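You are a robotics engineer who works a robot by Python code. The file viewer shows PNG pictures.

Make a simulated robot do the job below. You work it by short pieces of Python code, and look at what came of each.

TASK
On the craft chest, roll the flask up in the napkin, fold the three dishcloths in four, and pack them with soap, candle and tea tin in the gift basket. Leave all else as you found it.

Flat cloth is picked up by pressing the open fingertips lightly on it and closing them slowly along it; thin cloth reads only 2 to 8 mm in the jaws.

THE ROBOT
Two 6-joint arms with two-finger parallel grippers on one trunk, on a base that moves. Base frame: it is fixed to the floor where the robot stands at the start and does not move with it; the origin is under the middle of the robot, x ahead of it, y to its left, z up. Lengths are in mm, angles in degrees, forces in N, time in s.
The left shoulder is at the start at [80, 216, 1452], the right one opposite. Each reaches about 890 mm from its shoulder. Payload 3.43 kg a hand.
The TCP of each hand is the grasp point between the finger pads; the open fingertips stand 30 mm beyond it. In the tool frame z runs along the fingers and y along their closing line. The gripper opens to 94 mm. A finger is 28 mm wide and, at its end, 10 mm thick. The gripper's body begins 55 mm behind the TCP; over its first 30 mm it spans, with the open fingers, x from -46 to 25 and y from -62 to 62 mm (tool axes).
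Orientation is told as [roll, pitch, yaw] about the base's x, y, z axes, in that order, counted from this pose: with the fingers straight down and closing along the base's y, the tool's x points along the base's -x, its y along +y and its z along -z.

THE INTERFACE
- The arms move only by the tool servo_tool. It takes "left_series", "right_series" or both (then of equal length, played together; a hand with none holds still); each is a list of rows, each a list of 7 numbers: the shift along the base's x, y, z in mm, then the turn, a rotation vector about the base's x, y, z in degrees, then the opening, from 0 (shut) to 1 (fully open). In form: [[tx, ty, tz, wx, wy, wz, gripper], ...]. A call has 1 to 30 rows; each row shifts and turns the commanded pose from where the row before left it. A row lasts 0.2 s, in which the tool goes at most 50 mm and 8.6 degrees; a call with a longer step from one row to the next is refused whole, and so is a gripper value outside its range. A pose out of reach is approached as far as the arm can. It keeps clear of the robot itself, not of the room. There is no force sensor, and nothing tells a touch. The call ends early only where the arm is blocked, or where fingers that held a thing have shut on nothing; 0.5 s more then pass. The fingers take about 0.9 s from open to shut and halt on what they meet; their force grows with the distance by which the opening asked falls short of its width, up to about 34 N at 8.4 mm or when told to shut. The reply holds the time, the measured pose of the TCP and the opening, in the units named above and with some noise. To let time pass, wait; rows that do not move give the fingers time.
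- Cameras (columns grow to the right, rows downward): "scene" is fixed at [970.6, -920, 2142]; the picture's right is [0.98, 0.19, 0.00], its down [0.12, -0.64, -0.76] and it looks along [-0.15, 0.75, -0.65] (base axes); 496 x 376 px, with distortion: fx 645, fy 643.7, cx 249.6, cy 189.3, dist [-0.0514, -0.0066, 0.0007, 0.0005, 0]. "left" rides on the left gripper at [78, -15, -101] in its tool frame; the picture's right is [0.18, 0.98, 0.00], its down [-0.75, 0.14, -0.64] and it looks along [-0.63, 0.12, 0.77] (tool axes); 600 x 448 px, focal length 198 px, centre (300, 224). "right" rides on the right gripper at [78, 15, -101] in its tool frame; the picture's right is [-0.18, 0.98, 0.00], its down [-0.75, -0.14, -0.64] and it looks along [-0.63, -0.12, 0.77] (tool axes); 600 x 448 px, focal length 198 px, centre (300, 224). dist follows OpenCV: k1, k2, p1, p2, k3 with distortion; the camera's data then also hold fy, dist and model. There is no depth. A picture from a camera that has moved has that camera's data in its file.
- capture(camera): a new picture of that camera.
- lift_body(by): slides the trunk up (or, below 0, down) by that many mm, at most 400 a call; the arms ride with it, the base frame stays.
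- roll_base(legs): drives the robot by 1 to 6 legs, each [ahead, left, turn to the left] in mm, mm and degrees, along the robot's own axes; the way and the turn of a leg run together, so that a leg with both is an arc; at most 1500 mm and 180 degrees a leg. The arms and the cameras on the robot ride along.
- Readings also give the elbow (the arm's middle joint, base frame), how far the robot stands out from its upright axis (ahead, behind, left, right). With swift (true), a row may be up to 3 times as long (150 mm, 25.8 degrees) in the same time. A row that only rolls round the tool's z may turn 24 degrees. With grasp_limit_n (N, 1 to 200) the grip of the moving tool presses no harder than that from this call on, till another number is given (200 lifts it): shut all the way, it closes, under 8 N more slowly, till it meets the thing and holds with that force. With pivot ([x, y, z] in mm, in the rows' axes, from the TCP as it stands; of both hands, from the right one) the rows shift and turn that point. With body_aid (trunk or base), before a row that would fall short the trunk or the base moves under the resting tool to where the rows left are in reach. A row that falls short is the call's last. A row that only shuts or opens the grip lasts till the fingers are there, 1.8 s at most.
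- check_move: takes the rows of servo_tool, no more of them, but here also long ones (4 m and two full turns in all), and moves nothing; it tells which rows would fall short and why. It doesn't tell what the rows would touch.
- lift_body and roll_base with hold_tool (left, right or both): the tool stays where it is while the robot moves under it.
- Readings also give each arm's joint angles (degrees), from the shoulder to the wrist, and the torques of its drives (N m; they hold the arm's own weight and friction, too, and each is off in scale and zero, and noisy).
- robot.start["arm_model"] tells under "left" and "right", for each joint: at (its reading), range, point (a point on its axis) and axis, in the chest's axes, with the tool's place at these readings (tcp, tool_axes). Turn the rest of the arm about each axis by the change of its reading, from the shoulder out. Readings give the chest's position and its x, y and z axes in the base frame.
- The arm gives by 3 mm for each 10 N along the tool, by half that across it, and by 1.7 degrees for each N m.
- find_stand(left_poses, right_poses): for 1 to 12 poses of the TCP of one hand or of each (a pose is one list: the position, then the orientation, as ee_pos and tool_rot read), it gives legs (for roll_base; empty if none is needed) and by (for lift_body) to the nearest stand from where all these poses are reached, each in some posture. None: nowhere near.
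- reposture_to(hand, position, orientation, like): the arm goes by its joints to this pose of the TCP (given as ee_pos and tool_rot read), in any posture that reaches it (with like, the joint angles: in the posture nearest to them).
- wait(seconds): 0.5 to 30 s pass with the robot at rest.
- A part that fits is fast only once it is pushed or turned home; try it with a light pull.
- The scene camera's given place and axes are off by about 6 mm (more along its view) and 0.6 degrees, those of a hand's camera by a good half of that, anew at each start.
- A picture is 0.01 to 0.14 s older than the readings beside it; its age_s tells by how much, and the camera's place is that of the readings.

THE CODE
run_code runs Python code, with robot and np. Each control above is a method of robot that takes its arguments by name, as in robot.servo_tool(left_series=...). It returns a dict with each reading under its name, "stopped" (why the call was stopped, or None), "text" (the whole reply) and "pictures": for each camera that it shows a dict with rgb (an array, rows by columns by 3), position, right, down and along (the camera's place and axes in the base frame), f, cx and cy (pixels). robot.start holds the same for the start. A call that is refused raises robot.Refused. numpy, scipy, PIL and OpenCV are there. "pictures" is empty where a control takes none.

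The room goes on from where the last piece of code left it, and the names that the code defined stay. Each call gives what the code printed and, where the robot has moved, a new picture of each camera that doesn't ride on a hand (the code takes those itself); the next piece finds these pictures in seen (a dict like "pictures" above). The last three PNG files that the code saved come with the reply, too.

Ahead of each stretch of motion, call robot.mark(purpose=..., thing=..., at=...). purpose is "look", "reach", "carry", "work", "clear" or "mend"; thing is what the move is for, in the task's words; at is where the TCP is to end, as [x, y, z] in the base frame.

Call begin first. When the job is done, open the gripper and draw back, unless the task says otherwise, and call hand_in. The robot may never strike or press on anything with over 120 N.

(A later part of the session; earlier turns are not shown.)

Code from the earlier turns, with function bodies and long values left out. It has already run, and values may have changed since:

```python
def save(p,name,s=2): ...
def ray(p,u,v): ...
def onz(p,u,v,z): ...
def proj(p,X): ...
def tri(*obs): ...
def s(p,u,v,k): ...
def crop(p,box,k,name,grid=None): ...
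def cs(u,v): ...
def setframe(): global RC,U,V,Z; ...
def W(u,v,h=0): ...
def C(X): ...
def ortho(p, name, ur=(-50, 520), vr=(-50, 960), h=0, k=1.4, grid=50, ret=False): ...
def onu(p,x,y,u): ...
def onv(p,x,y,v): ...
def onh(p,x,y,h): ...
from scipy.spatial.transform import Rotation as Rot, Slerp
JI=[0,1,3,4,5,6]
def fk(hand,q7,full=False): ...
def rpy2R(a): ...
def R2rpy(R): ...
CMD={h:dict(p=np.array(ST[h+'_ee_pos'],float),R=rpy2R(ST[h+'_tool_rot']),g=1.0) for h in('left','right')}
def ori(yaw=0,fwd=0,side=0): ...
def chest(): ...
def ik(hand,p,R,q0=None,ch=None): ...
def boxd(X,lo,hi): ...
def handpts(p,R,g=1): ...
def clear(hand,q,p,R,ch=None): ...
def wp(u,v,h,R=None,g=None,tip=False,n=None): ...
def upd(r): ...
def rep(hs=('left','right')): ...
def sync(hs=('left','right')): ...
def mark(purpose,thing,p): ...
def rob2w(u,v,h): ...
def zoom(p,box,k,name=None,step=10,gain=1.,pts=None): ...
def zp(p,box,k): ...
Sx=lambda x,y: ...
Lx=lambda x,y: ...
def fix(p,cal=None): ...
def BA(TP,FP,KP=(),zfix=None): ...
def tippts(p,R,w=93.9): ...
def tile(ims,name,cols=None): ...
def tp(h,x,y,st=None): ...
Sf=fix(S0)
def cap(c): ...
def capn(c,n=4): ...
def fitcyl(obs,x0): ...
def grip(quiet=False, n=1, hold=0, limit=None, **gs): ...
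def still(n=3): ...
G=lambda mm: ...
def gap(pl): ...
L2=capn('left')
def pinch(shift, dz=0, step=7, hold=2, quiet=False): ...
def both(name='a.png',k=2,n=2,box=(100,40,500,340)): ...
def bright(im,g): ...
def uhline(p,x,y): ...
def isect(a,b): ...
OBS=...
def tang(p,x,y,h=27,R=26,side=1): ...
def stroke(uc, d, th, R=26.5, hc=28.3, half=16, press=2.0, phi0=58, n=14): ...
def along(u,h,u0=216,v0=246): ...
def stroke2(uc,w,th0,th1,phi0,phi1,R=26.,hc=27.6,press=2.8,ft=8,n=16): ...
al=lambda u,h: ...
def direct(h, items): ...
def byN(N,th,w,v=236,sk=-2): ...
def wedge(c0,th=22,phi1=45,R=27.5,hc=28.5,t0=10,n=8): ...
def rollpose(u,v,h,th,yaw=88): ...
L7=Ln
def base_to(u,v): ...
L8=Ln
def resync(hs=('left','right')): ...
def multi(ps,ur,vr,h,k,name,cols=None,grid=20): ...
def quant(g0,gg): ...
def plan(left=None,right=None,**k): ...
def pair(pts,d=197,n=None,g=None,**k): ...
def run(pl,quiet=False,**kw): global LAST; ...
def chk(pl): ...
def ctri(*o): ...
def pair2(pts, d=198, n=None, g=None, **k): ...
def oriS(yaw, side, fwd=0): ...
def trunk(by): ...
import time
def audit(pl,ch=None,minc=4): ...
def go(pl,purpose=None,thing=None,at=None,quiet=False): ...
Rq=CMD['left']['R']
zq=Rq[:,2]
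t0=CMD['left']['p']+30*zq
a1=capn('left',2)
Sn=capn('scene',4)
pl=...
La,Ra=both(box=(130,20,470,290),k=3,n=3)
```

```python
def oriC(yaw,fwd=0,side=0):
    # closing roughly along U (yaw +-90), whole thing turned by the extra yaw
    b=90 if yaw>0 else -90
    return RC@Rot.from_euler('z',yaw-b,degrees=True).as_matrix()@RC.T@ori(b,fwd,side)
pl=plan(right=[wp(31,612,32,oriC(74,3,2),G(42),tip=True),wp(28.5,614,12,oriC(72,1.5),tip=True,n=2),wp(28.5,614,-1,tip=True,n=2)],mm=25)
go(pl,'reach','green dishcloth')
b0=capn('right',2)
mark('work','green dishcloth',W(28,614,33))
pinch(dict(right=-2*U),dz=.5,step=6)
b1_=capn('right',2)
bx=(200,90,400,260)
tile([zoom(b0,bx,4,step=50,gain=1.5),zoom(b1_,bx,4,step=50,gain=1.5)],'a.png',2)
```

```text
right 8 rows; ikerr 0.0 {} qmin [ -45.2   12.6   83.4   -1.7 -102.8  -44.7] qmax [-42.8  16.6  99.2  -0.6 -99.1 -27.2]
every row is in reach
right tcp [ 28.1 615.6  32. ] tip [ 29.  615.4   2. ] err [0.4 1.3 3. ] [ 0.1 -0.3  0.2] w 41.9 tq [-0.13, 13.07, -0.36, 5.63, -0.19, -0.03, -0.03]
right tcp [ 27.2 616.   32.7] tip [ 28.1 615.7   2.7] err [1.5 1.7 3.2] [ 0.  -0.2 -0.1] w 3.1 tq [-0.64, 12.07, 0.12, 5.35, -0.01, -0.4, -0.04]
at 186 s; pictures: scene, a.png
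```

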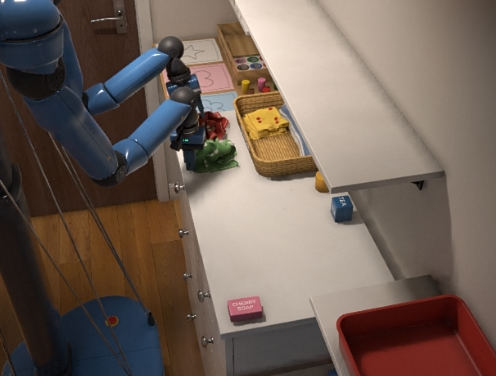

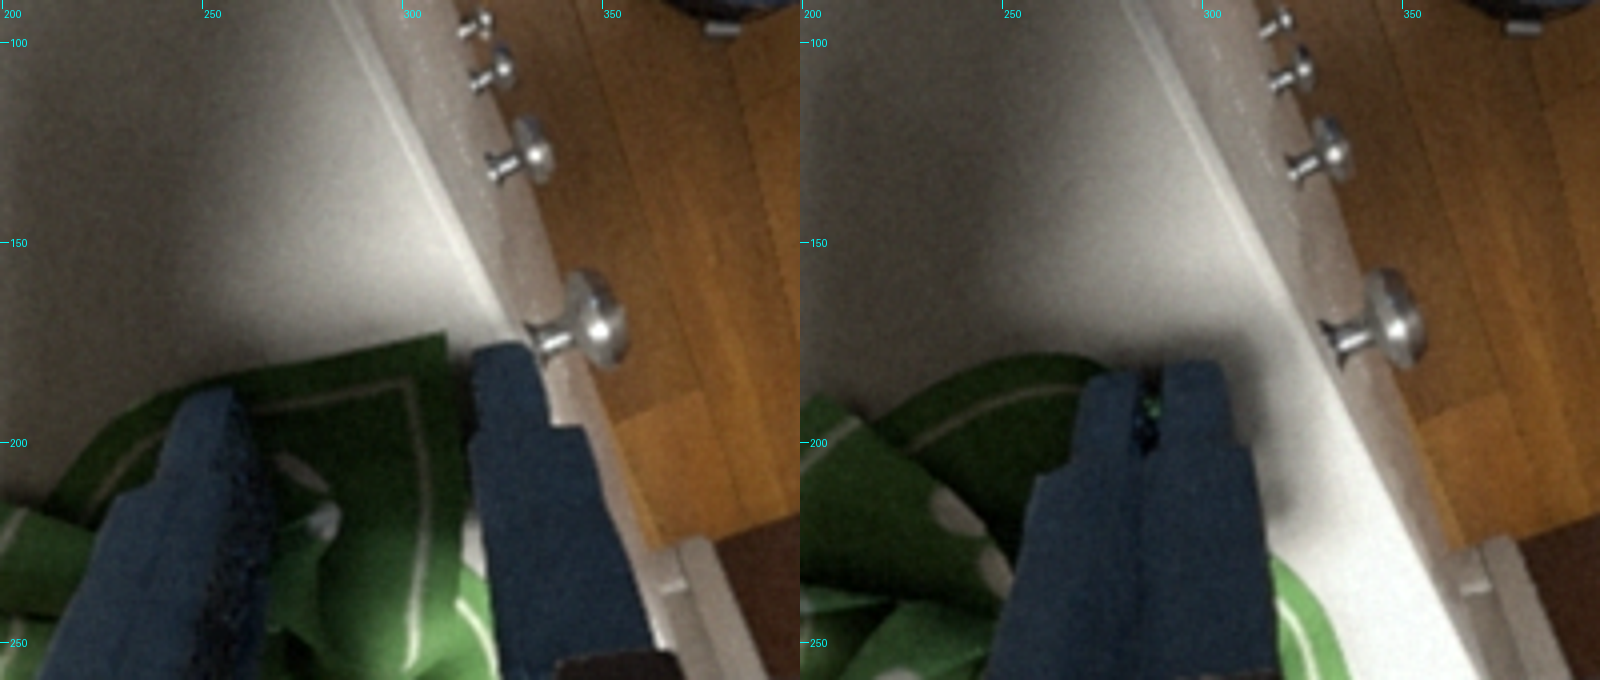

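```python
pl=plan(right=[wp(32,595,28,oriC(78,3),tip=True),wp(40,535,36,oriC(87,4),tip=True),wp(44,468,12,oriC(90,2),tip=True)],
        left=[wp(60,745,76,ori(-90,11,-6),G(50),tip=True),wp(54,715,62,ori(-90,7,-3),G(46),tip=True),wp(50,690,46,ori(-90,4,0),G(42),tip=True)],mm=22)
go(pl,'work','green dishcloth')
La,Ra=capn('left',2),capn('right',2);Sn=capn('scene',2)
multi([La,Ra,Sn],(-10,210),(430,750),2,2.5,'o.png',2)
```

```text
left 9 rows; ikerr 0.0 {} qmin [  -5.6   -2.6  114.4   -0.4 -109.1  -96.5] qmax [  10.5   -1.4  120.7    9.8 -107.7  -84.4]
right 9 rows; ikerr 0.0 {} qmin [ -45.     4.3   86.3   -2.7 -106.4  -62.7] qmax [ -27.7   15.9  102.    -1.  -101.2  -29.3]
gap 46
every row is in reach
left tcp [ 48.  692.8  76.8] tip [ 50.1 692.6  46.9] err [0.1 2.8 0.9] [-0.5 -0.1  0.1] w 42.2 tq [0.38, 6.67, -0.51, 7.35, 0.17, 0.15, -0.02]
right tcp [ 43.5 469.8  42.7] tip [ 44.5 469.8  12.7] err [0.5 1.8 0.7] [-0.  -0.   0.1] w 3.1 tq [-0.61, 11.33, 0.27, 8.04, -0.18, -0.13, -0.01]
[array([ 25., 772., 177.]), array([ 20., 392., 138.]), array([-135., -894., 1194.])]
at 189 s; pictures: scene, o.png
```

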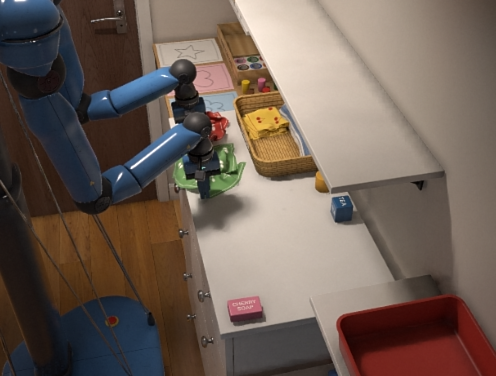

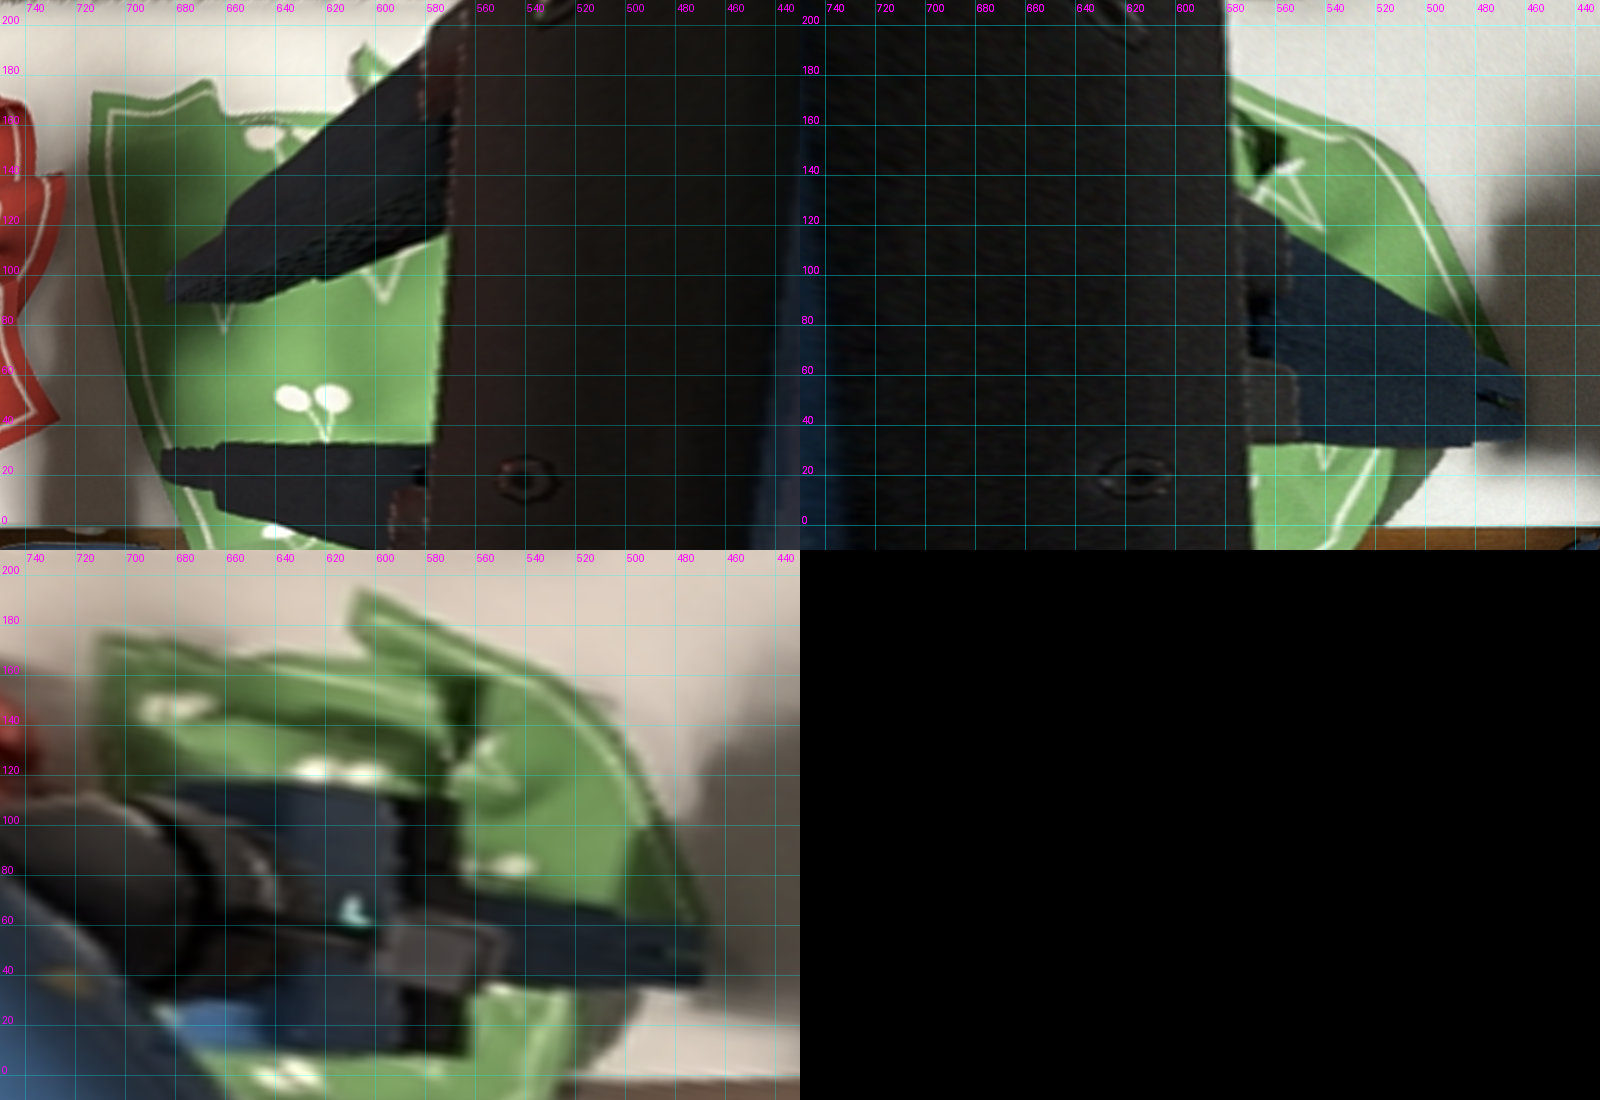

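```python
tile([zoom(La,(170,90,420,280),4,step=20,gain=1.1),zoom(Ra,(200,120,420,310),4,step=20,gain=1.3)],'a.png')
multi([La,Ra,Sn],(-110,110),(430,750),2,2.5,'o.png',2)
```

```text
[array([ 25., 772., 177.]), array([ 20., 392., 138.]), array([-135., -894., 1194.])]
at 189 s; pictures: a.png, o.png
```

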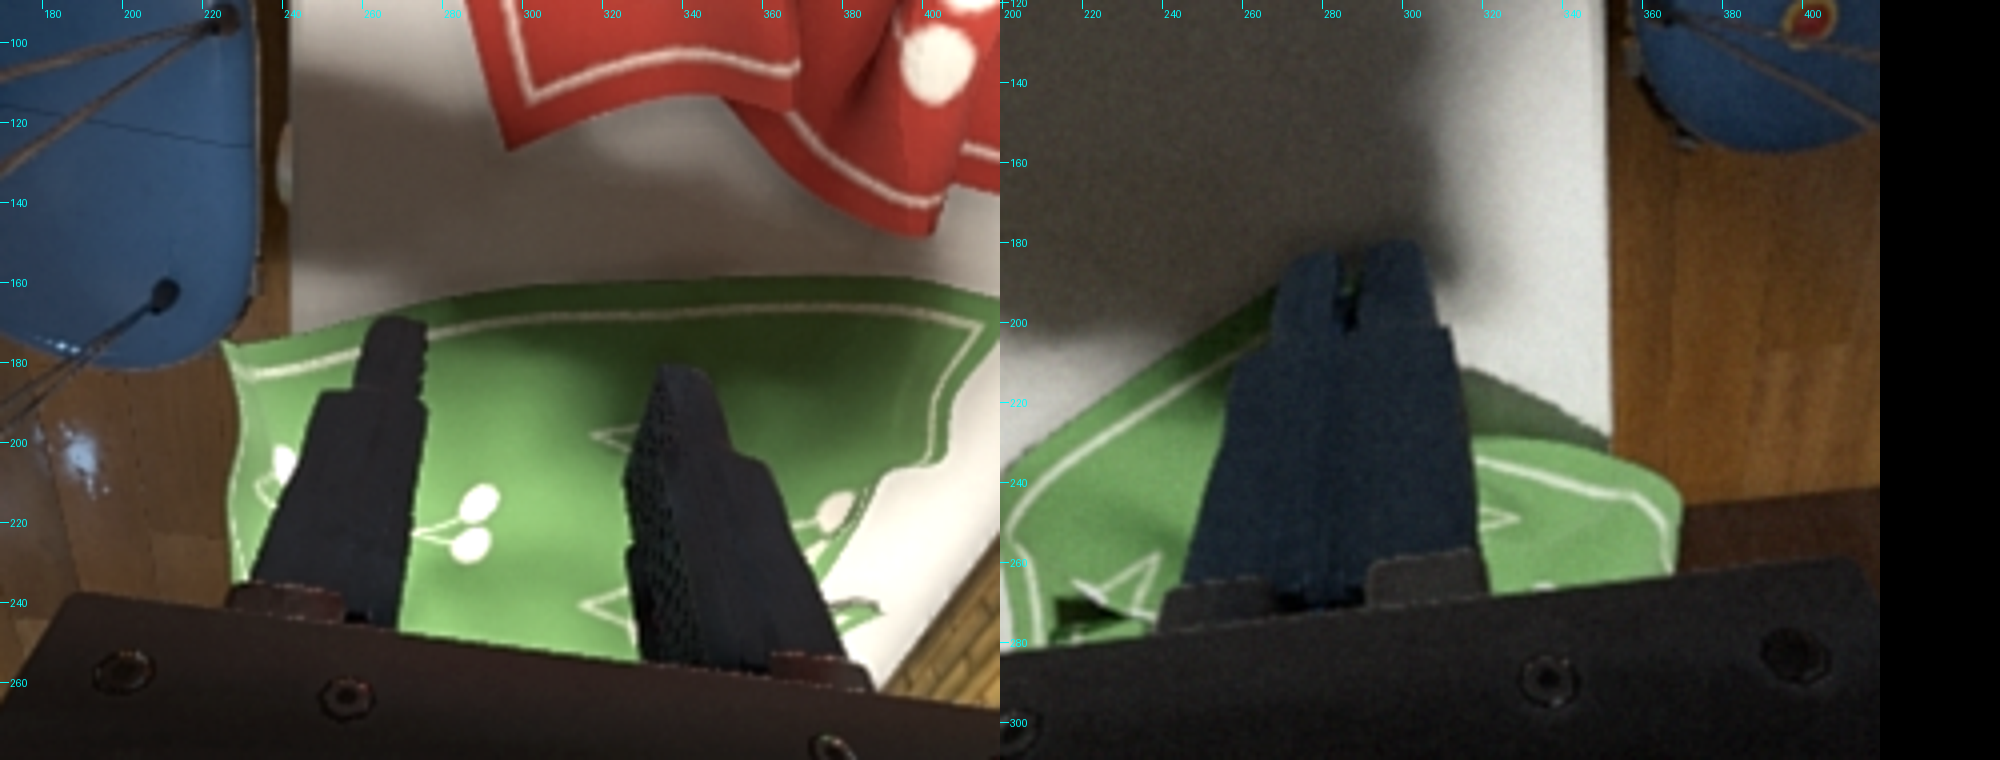

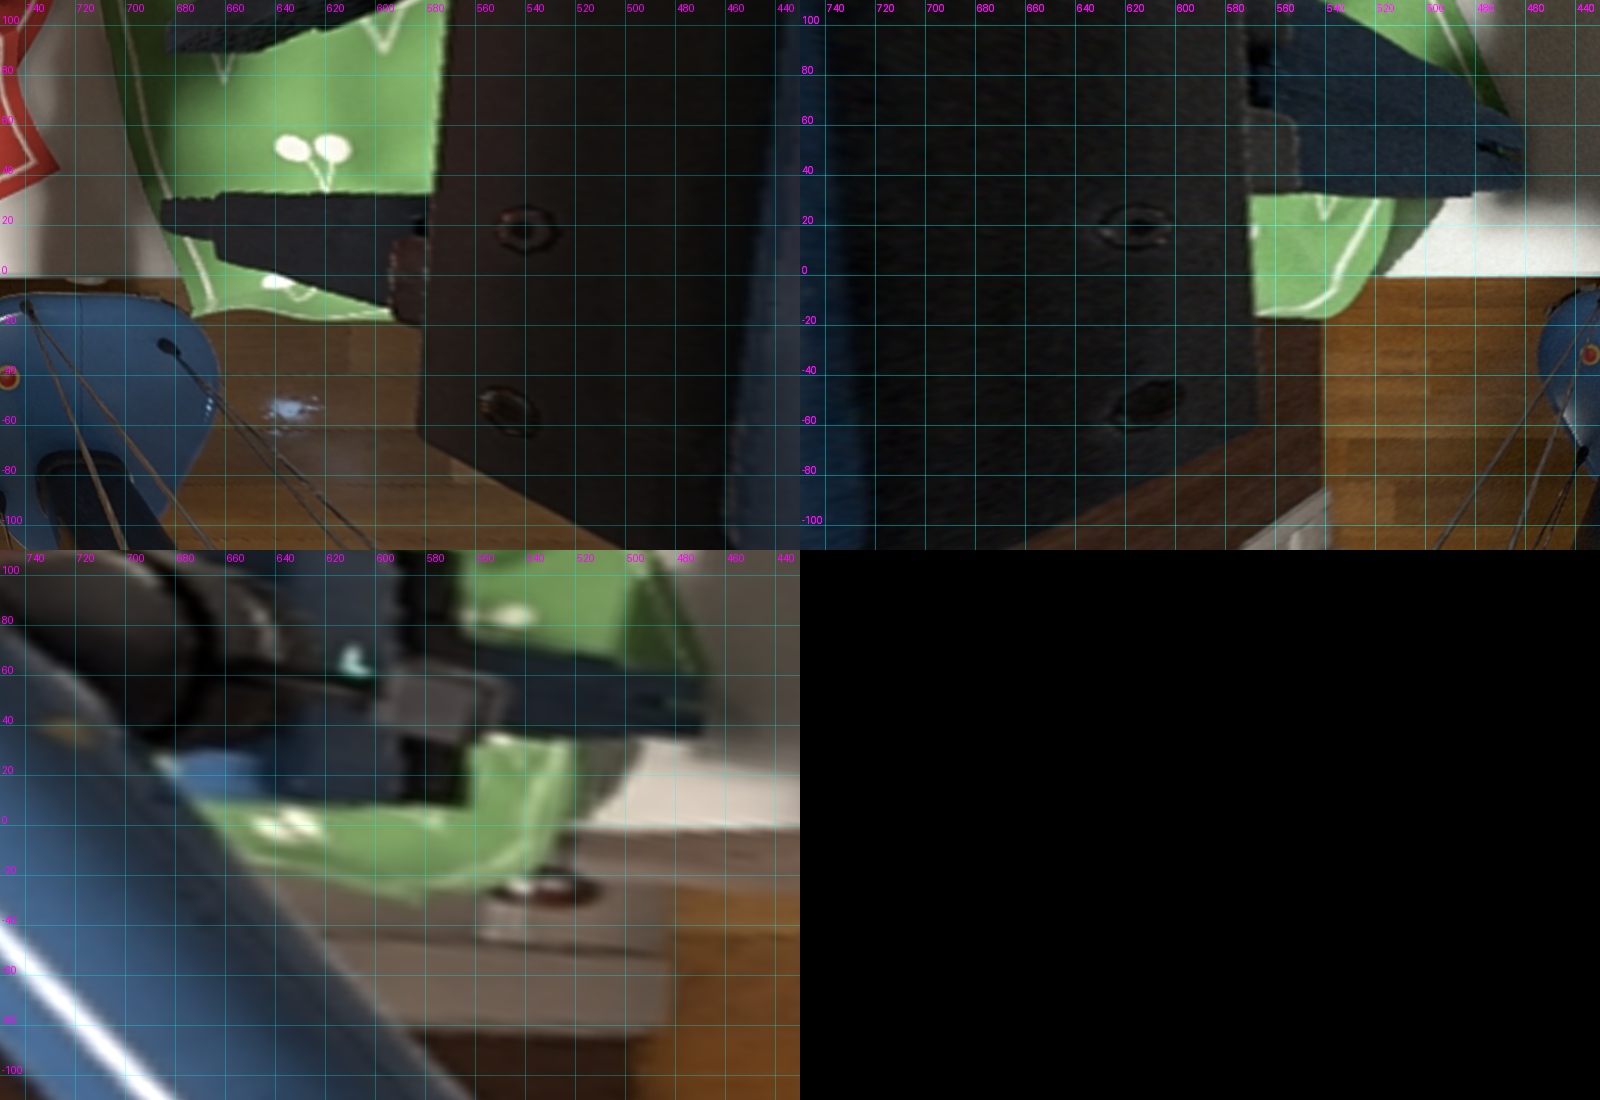

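```python
pl=plan(left=[wp(38,668,16,ori(-90,1),tip=True,n=2),wp(37,667,0,ori(-90,0),tip=True,n=2)],mm=25)
go(pl,'mend','green dishcloth',W(130,470,32))
pl=plan(left=[wp(62,565,0,tip=True),wp(132,475,0,tip=True)],right=[wp(52,368,12,tip=True),wp(62,272,12,tip=True)],mm=28)
go(pl)
pl=plan(left=[wp(128,475,22,tip=True,n=1.5),wp(95,480,48,ori(-90,4),tip=True),wp(66,485,50,ori(-90,5),tip=True)],mm=25)
go(pl,'reach','green dishcloth',W(50,465,32))
La,Ra=capn('left',2),capn('right',2);Sn=capn('scene',2)
multi([La,Ra,Sn],(-30,280),(230,550),2,2.2,'o.png',3)
```

```text
left 5 rows; ikerr 0.0 {} qmin [  -9.4   -2.1  106.7   -0.4 -108.3  -83. ] qmax [  -7.    -1.8  113.3   -0.  -104.8  -80.4]
every row is in reach
left tcp [ 37.1 668.8  32.3] tip [ 37.2 668.8   2.3] err [0.1 1.8 2.3] [ 0.1 -0.3  0.2] w 42.5 tq [-0.9, 5.04, -0.49, 5.71, 0.23, 0.32, 0.09]
left 9 rows; ikerr 0.0 {} qmin [ -29.8   -1.3   73.1   -0.  -104.7  -78.2] qmax [-11.7  23.5 106.   -0.  -96.5 -60.1]
right 9 rows; ikerr 0.0 {} qmin [ -25.8   -0.3  102.7   -0.9 -104.8  -93.2] qmax [   3.1    3.5  107.     0.1 -104.4  -64.6]
gap 101
every row is in reach
left tcp [132.4 476.1  32.4] tip [132.4 476.1   2.4] err [0.4 1.1 2.4] [-0.   0.1  0.1] w 42.2 tq [0.4, 13.08, -0.46, 6.79, 0.04, 0.16, 0.02]
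right tcp [ 60.9 273.   42.7] tip [ 62.  273.   12.7] err [-0.   1.   0.7] [-0. -0. -0.] w 3.1 tq [-0.82, 9.47, 0.28, 7.52, -0.26, -0.05, -0.05]
left 6 rows; ikerr 0.0 {} qmin [ -34.5   11.7   74.2   -3.  -106.7  -60.1] qmax [-29.8  23.5  99.1   0.  -97.7 -56.3]
every row is in reach
left tcp [ 62.9 486.8  81. ] tip [ 65.6 486.7  51.1] err [-0.5  1.8  1.1] [-0.2 -0.2  0.2] w 42.2 tq [-0.24, 11.43, -0.53, 7.02, 0.07, 0.07, 0.06]
[array([ 38., 566., 182.]), array([ 38., 196., 139.]), array([-135., -894., 1194.])]
at 194 s; pictures: scene
```

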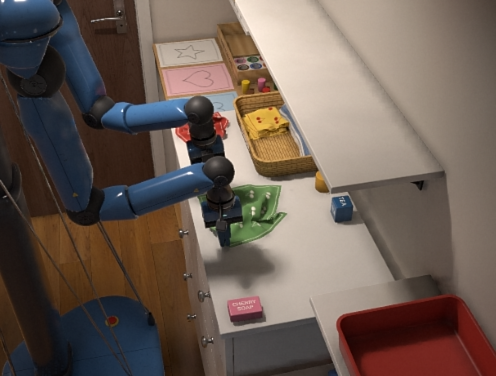

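```python
multi([La,Sn],(-30,280),(230,550),2,2.6,'o2.png',2)
```

```text
[array([ 38., 566., 182.]), array([-135., -894., 1194.])]
at 194 s; pictures: o2.png
```

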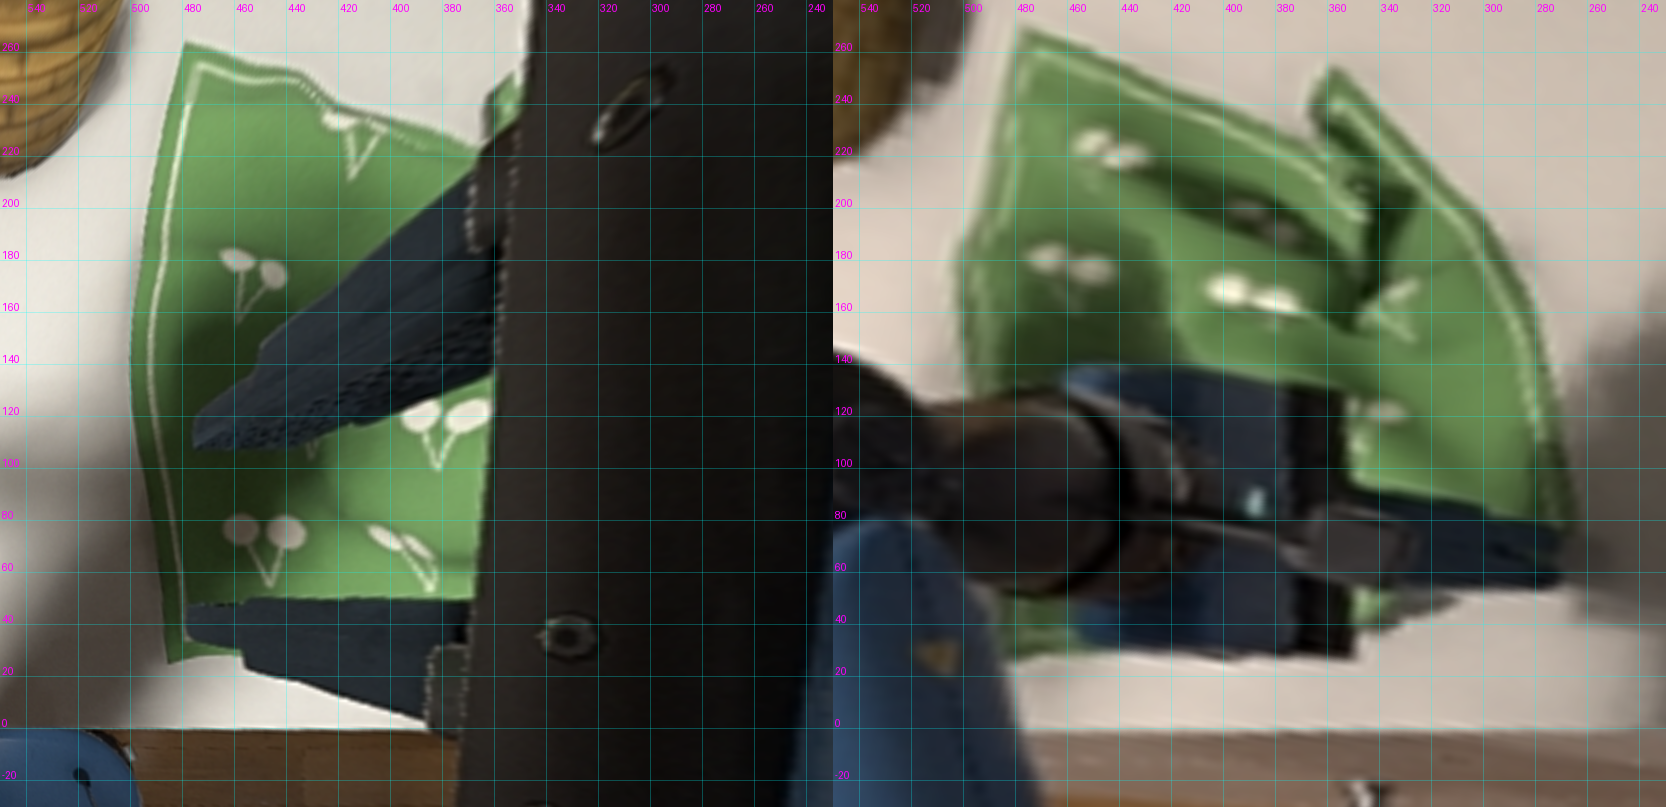

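```python
pl=plan(left=[wp(47,473,22,oriC(-85,2),tip=True,n=2),wp(43.5,471,10,oriC(-84,1.5),tip=True,n=1.5),wp(43.5,471,-.5,tip=True,n=1.5)],mm=25)
go(pl,'reach','green dishcloth')
a0=capn('left',2)
mark('work','green dishcloth',W(42,472,33))
pinch(dict(left=-2*U),dz=.3,step=6)
a1=capn('left',2)
tile([zoom(a0,bx,4,step=50,gain=1.5),zoom(a1,bx,4,step=50,gain=1.5)],'a.png',2)
```

```text
left 6 rows; ikerr 0.0 {} qmin [ -36.8   10.6   91.5   -2.6 -106.   -54.2] qmax [ -35.2   11.3   98.1   -1.  -101.   -47.3]
every row is in reach
left tcp [ 43.  472.6  31.6] tip [ 43.7 472.7   1.6] err [0.3 1.7 2.1] [-0.   0.1  0.2] w 42.2 tq [-0.16, 9.05, -0.59, 6.05, 0.09, 0.25, 0.04]
left tcp [ 40.9 472.2  32. ] tip [ 41.7 472.3   2. ] err [0.2 1.3 2.2] [ 0.  -0.   0.3] w 3.1 tq [0.02, 9.39, -0.5, 6.21, 0.13, 0.07, 0.03]
at 209 s; pictures: scene, a.png
```

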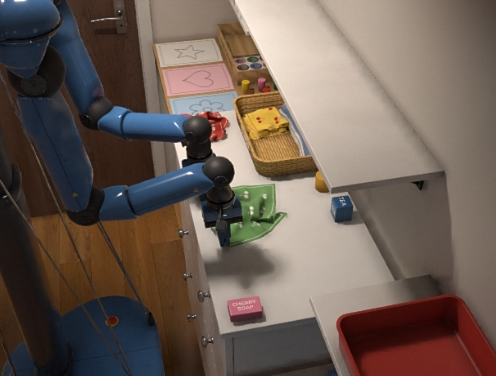

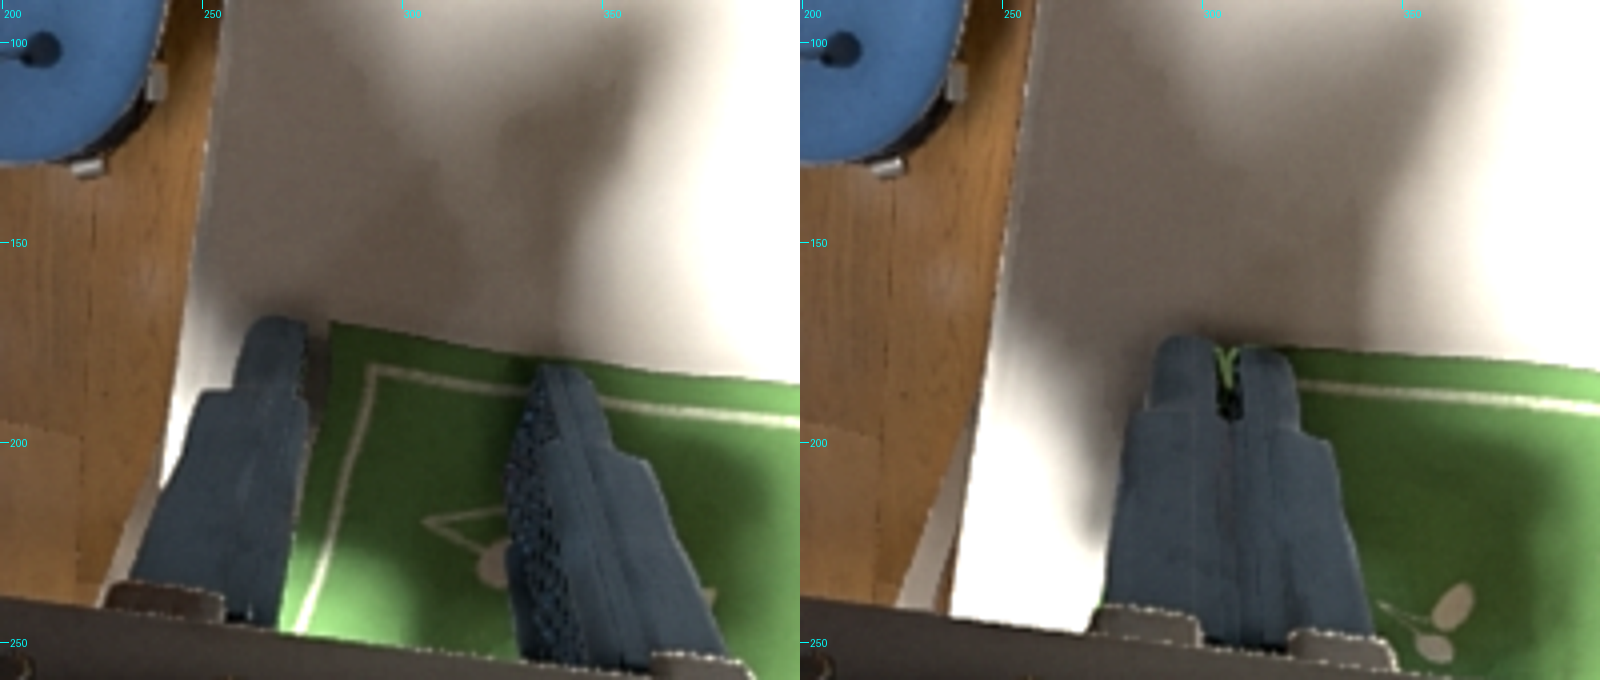

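```python
D=208
pl=plan(left=[wp(52,469,40,ori(-89,8),tip=True),wp(74,461,135,ori(-90,28),tip=True),wp(100,454,238,ori(-90,45),tip=True)],
        right=[wp(58,266,45,ori(90,8),tip=True),wp(75,255,137,ori(90,28),tip=True),wp(100,454-D,238,ori(90,45),tip=True)],mm=28)
go(pl,'work','green dishcloth');time.sleep(1.)
La,Ra=capn('left',1),capn('right',1);Sn=capn('scene',2)
tile([zoom(La,(160,50,330,260),4),zoom(Ra,(270,60,440,280),4,gain=1.3),zoom(Sn,(200,120,300,280),5)],'a.png')
```

```text
left 10 rows; ikerr 0.0 {} qmin [ -48.9    7.9   94.6  -32.8 -103.2  -57.3] qmax [ -37.4   11.2  124.    -2.3 -100.1  -48.6]
right 10 rows; ikerr 0.0 {} qmin [   3.5   -7.6  109.3    0.2 -104.7  -97.3] qmax [ 10.9  -0.7 144.3   7.8 -94.5 -93.6]
gap 104
every row is in reach
left tcp [ 78.8 456.1 260.1] tip [100.  456.1 238.8] err [-0.   2.1  0.9] [-0.1  0.1  0.1] w 2.8 tq [0.31, 9.83, -0.55, 6.48, -0.44, 0.76, 0.04]
right tcp [ 80.  247.3 260.2] tip [101.2 247.3 239. ] err [1.2 1.3 1. ] [-0.   0.   0.1] w 3.1 tq [0.34, 6.04, 0.17, 6.42, -0.1, 0.82, -0.06]
at 213 s; pictures: scene
```

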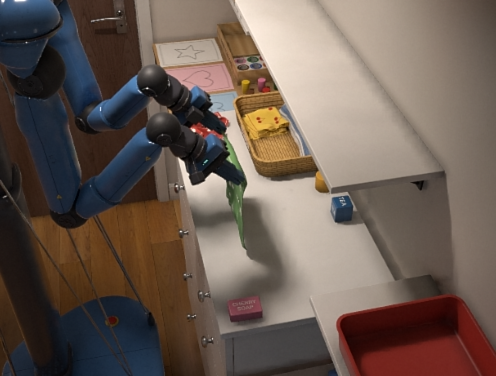

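View /workdir/runs/start0/a.png

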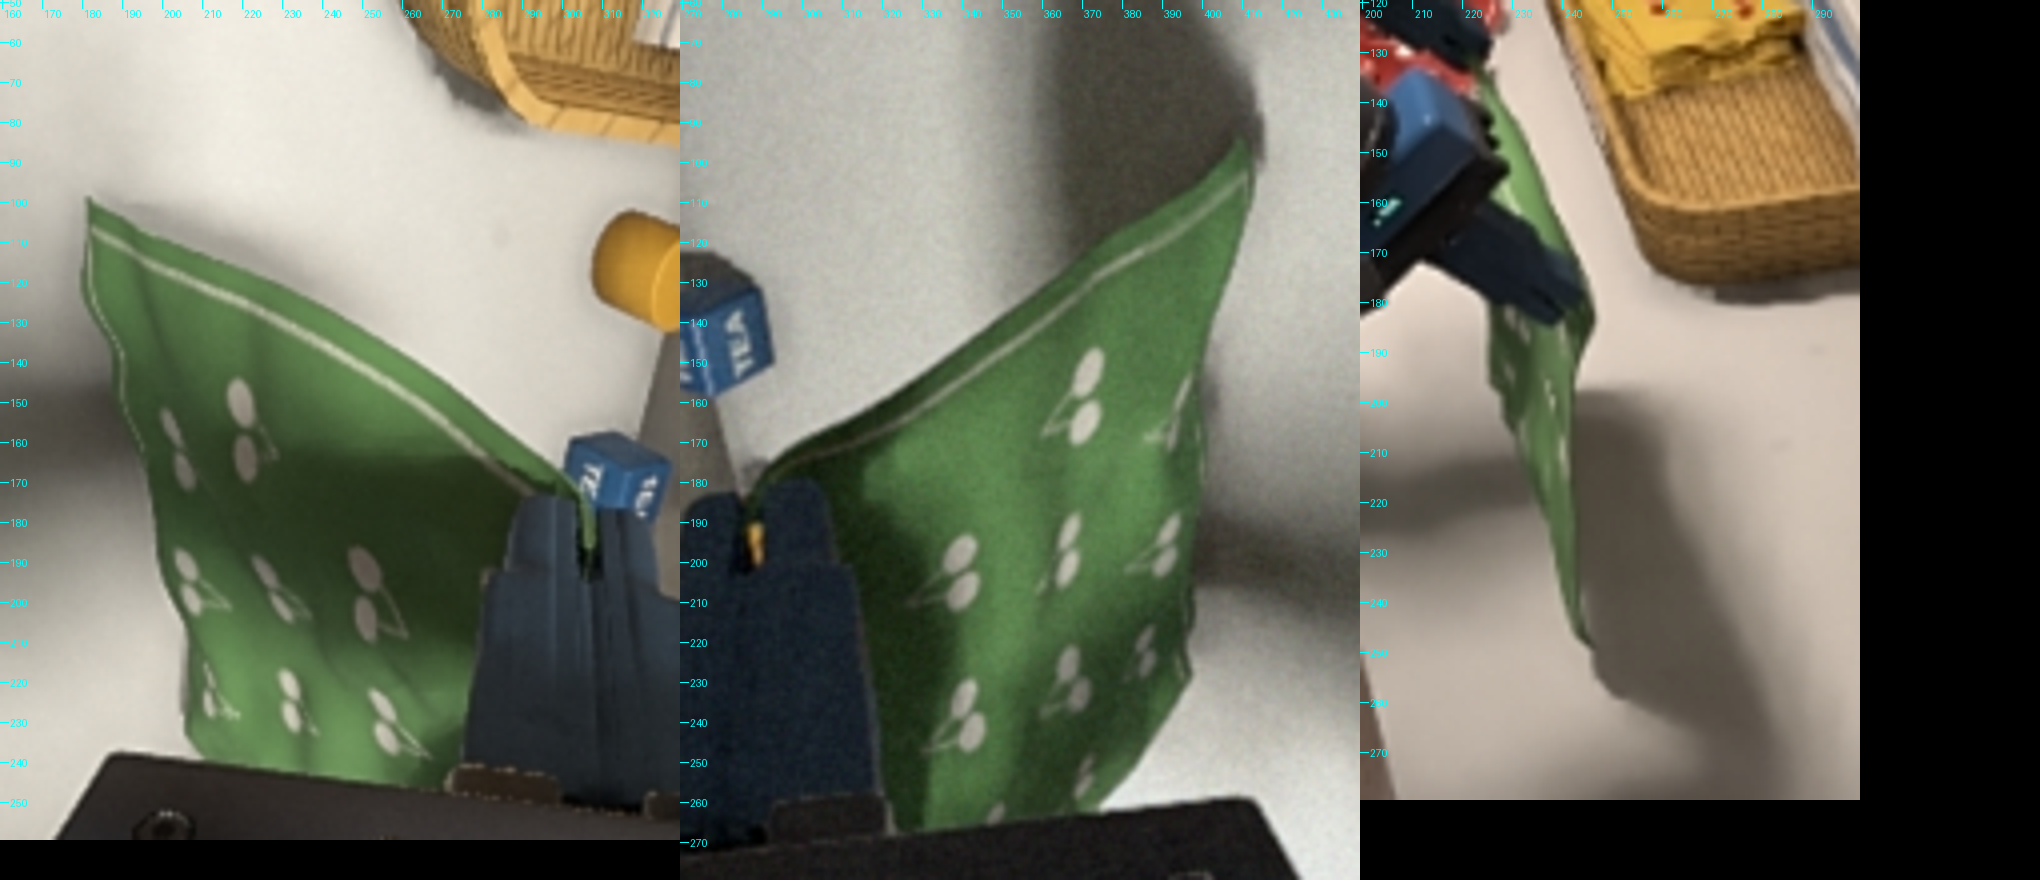

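```python
pl=pair2([(138,350,220,42,0,0),(184,350,178,37,0,0),(250,350,94,26,0,0)],d=208,mm=24)
go(pl,'work','green dishcloth')
La,Ra=capn('left',2),capn('right',2);Sn=capn('scene')
multi([La,Ra],(80,320),(190,510),2,2.5,'o3.png',2)
```

```text
left 10 rows; ikerr 0.0 {'shelf': 49} qmin [-47.3  12.1  77.5 -31.4 -99.5 -60. ] qmax [-30.9  28.6 122.3 -13.2 -83.6 -57.7]
right 10 rows; ikerr 0.0 {'shelf': 49} qmin [  5.7  -3.6  95.3   2.6 -94.8 -97. ] qmax [ 10.3  17.2 142.1   7.3 -86.6 -95.4]
gap 112
every row is in reach
left tcp [235.6 456.1 121.5] tip [248.9 456.2  94.6] err [-1.3  2.1  0.5] [ 0.  -0.3  0.4] w 2.8 tq [0.43, 16.19, -0.52, 7.86, -0.32, 0.53, 0.04]
right tcp [236.6 247.1 122. ] tip [249.8 247.2  95. ] err [-0.2  1.1  1. ] [ 0.2 -0.  -0.1] w 3.1 tq [0.03, 14.86, 0.06, 8.19, -0.19, 0.48, -0.05]
[array([176., 534., 207.]), array([178., 169., 199.])]
at 217 s; pictures: scene, o3.png
```

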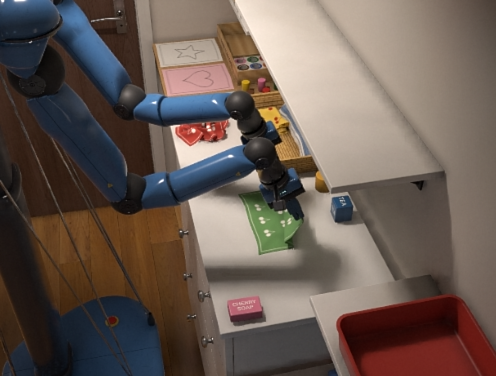

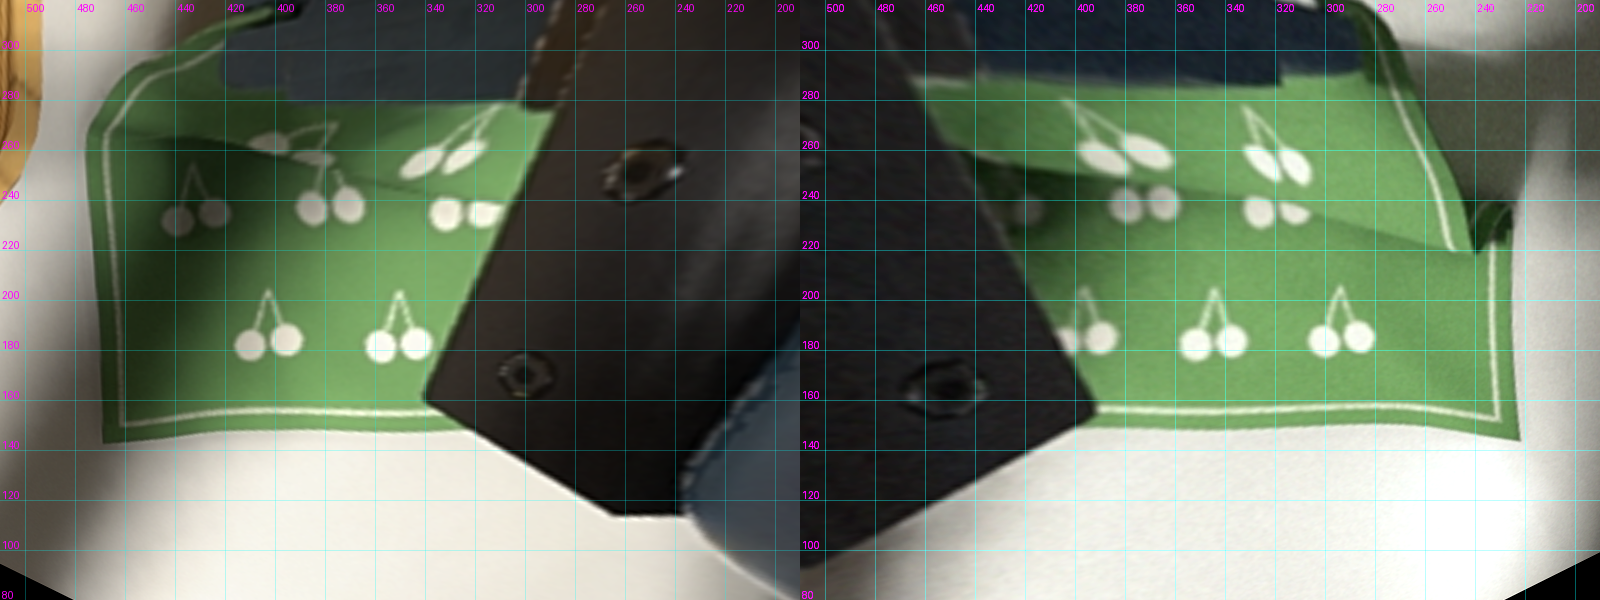

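```python
pl=plan(left=[wp(272,454,90,ori(-90,25),tip=True)],right=[wp(281,246,88,ori(90,25),tip=True)],mm=14)
go(pl,'work','green dishcloth')
La,Ra=capn('left',2),capn('right',2);Sn=capn('scene')
multi([La,Ra],(100,340),(190,510),2,2.5,'o4.png',2)
```

```text
left 4 rows; ikerr 0.0 {'shelf': 33} qmin [-30.7  29.3  70.3 -13.  -83.1 -60.8] qmax [-29.5  32.6  76.2 -12.2 -81.1 -60.2]
right 4 rows; ikerr 0.0 {'shelf': 29} qmin [  5.3  18.1  86.5   2.3 -86.2 -95.4] qmax [  5.6  22.5  93.8   2.5 -84.1 -95.2]
gap 112
every row is in reach
left tcp [259.1 456.4 117.9] tip [271.8 456.3  90.8] err [-0.3  2.4  0.7] [-0.3 -0.2 -0.1] w 2.8 tq [0.72, 17.21, -0.46, 7.75, -0.25, 0.38, -0.01]
right tcp [268.7 246.8 116.3] tip [281.4 246.8  89.1] err [0.4 0.8 1.1] [ 0.1 -0.1 -0. ] w 3.1 tq [0.01, 16.65, 0.13, 8.23, -0.29, 0.54, -0.04]
[array([202., 536., 204.]), array([210., 169., 195.])]
at 218 s; pictures: scene, o4.png
```

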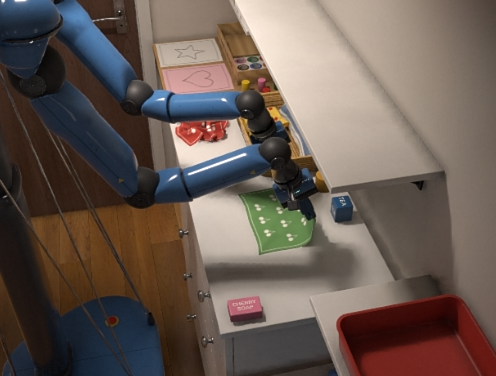

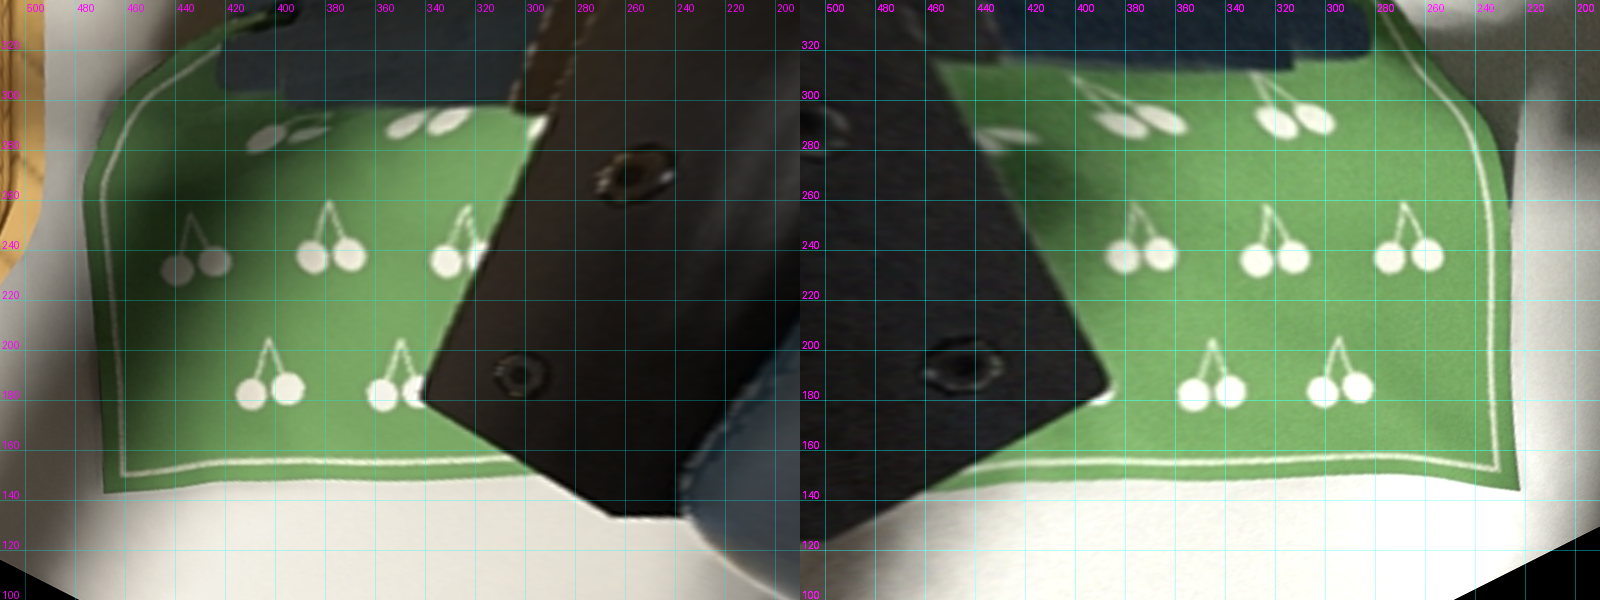

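```python
pl=plan(left=[wp(238,453,72,ori(-90,28),tip=True),wp(200,452,42,ori(-90,33),tip=True),wp(176,451,12,ori(-90,36),tip=True)],
        right=[wp(238,244,74,ori(90,28),tip=True),wp(196,242,42,ori(90,33),tip=True),wp(170,241,12,ori(90,36),tip=True)],mm=16)
go(pl,'work','green dishcloth')
La,Ra=capn('left',2),capn('right',2);Sn=capn('scene')
multi([La,Ra,Sn],(100,320),(190,510),4,2.5,'o.png',2)
```

```text
left 10 rows; ikerr 0.0 {'shelf': 40, 'bodyh': 44} qmin [-38.8  12.4  72.1 -23.5 -81.1 -60.4] qmax [-30.   31.2  83.9 -12.6 -68.  -47.6]
right 10 rows; ikerr 0.0 {'shelf': 37, 'bodyh': 44} qmin [  5.5  -3.2  88.7   2.4 -84.1 -99.6] qmax [  8.6  20.8 102.4   5.7 -63.4 -95.3]
gap 112
every row is in reach
left tcp [157.6 453.8  36.3] tip [175.3 453.7  12.1] err [-0.8  2.8  0. ] [-0.2 -0.1  0.1] w 2.8 tq [0.24, 11.58, -0.45, 7.92, -0.58, 0.27, 0.05]
right tcp [152.8 242.5  37.5] tip [170.4 242.5  13.2] err [0.4 1.5 1.2] [-0.1  0.1  0.3] w 3.1 tq [0.89, 9.38, -0.13, 7.14, -0.36, 0.6, -0.03]
[array([ 85., 533., 110.]), array([ 81., 165., 104.]), array([-135., -894., 1194.])]
at 221 s; pictures: scene, o.png
```

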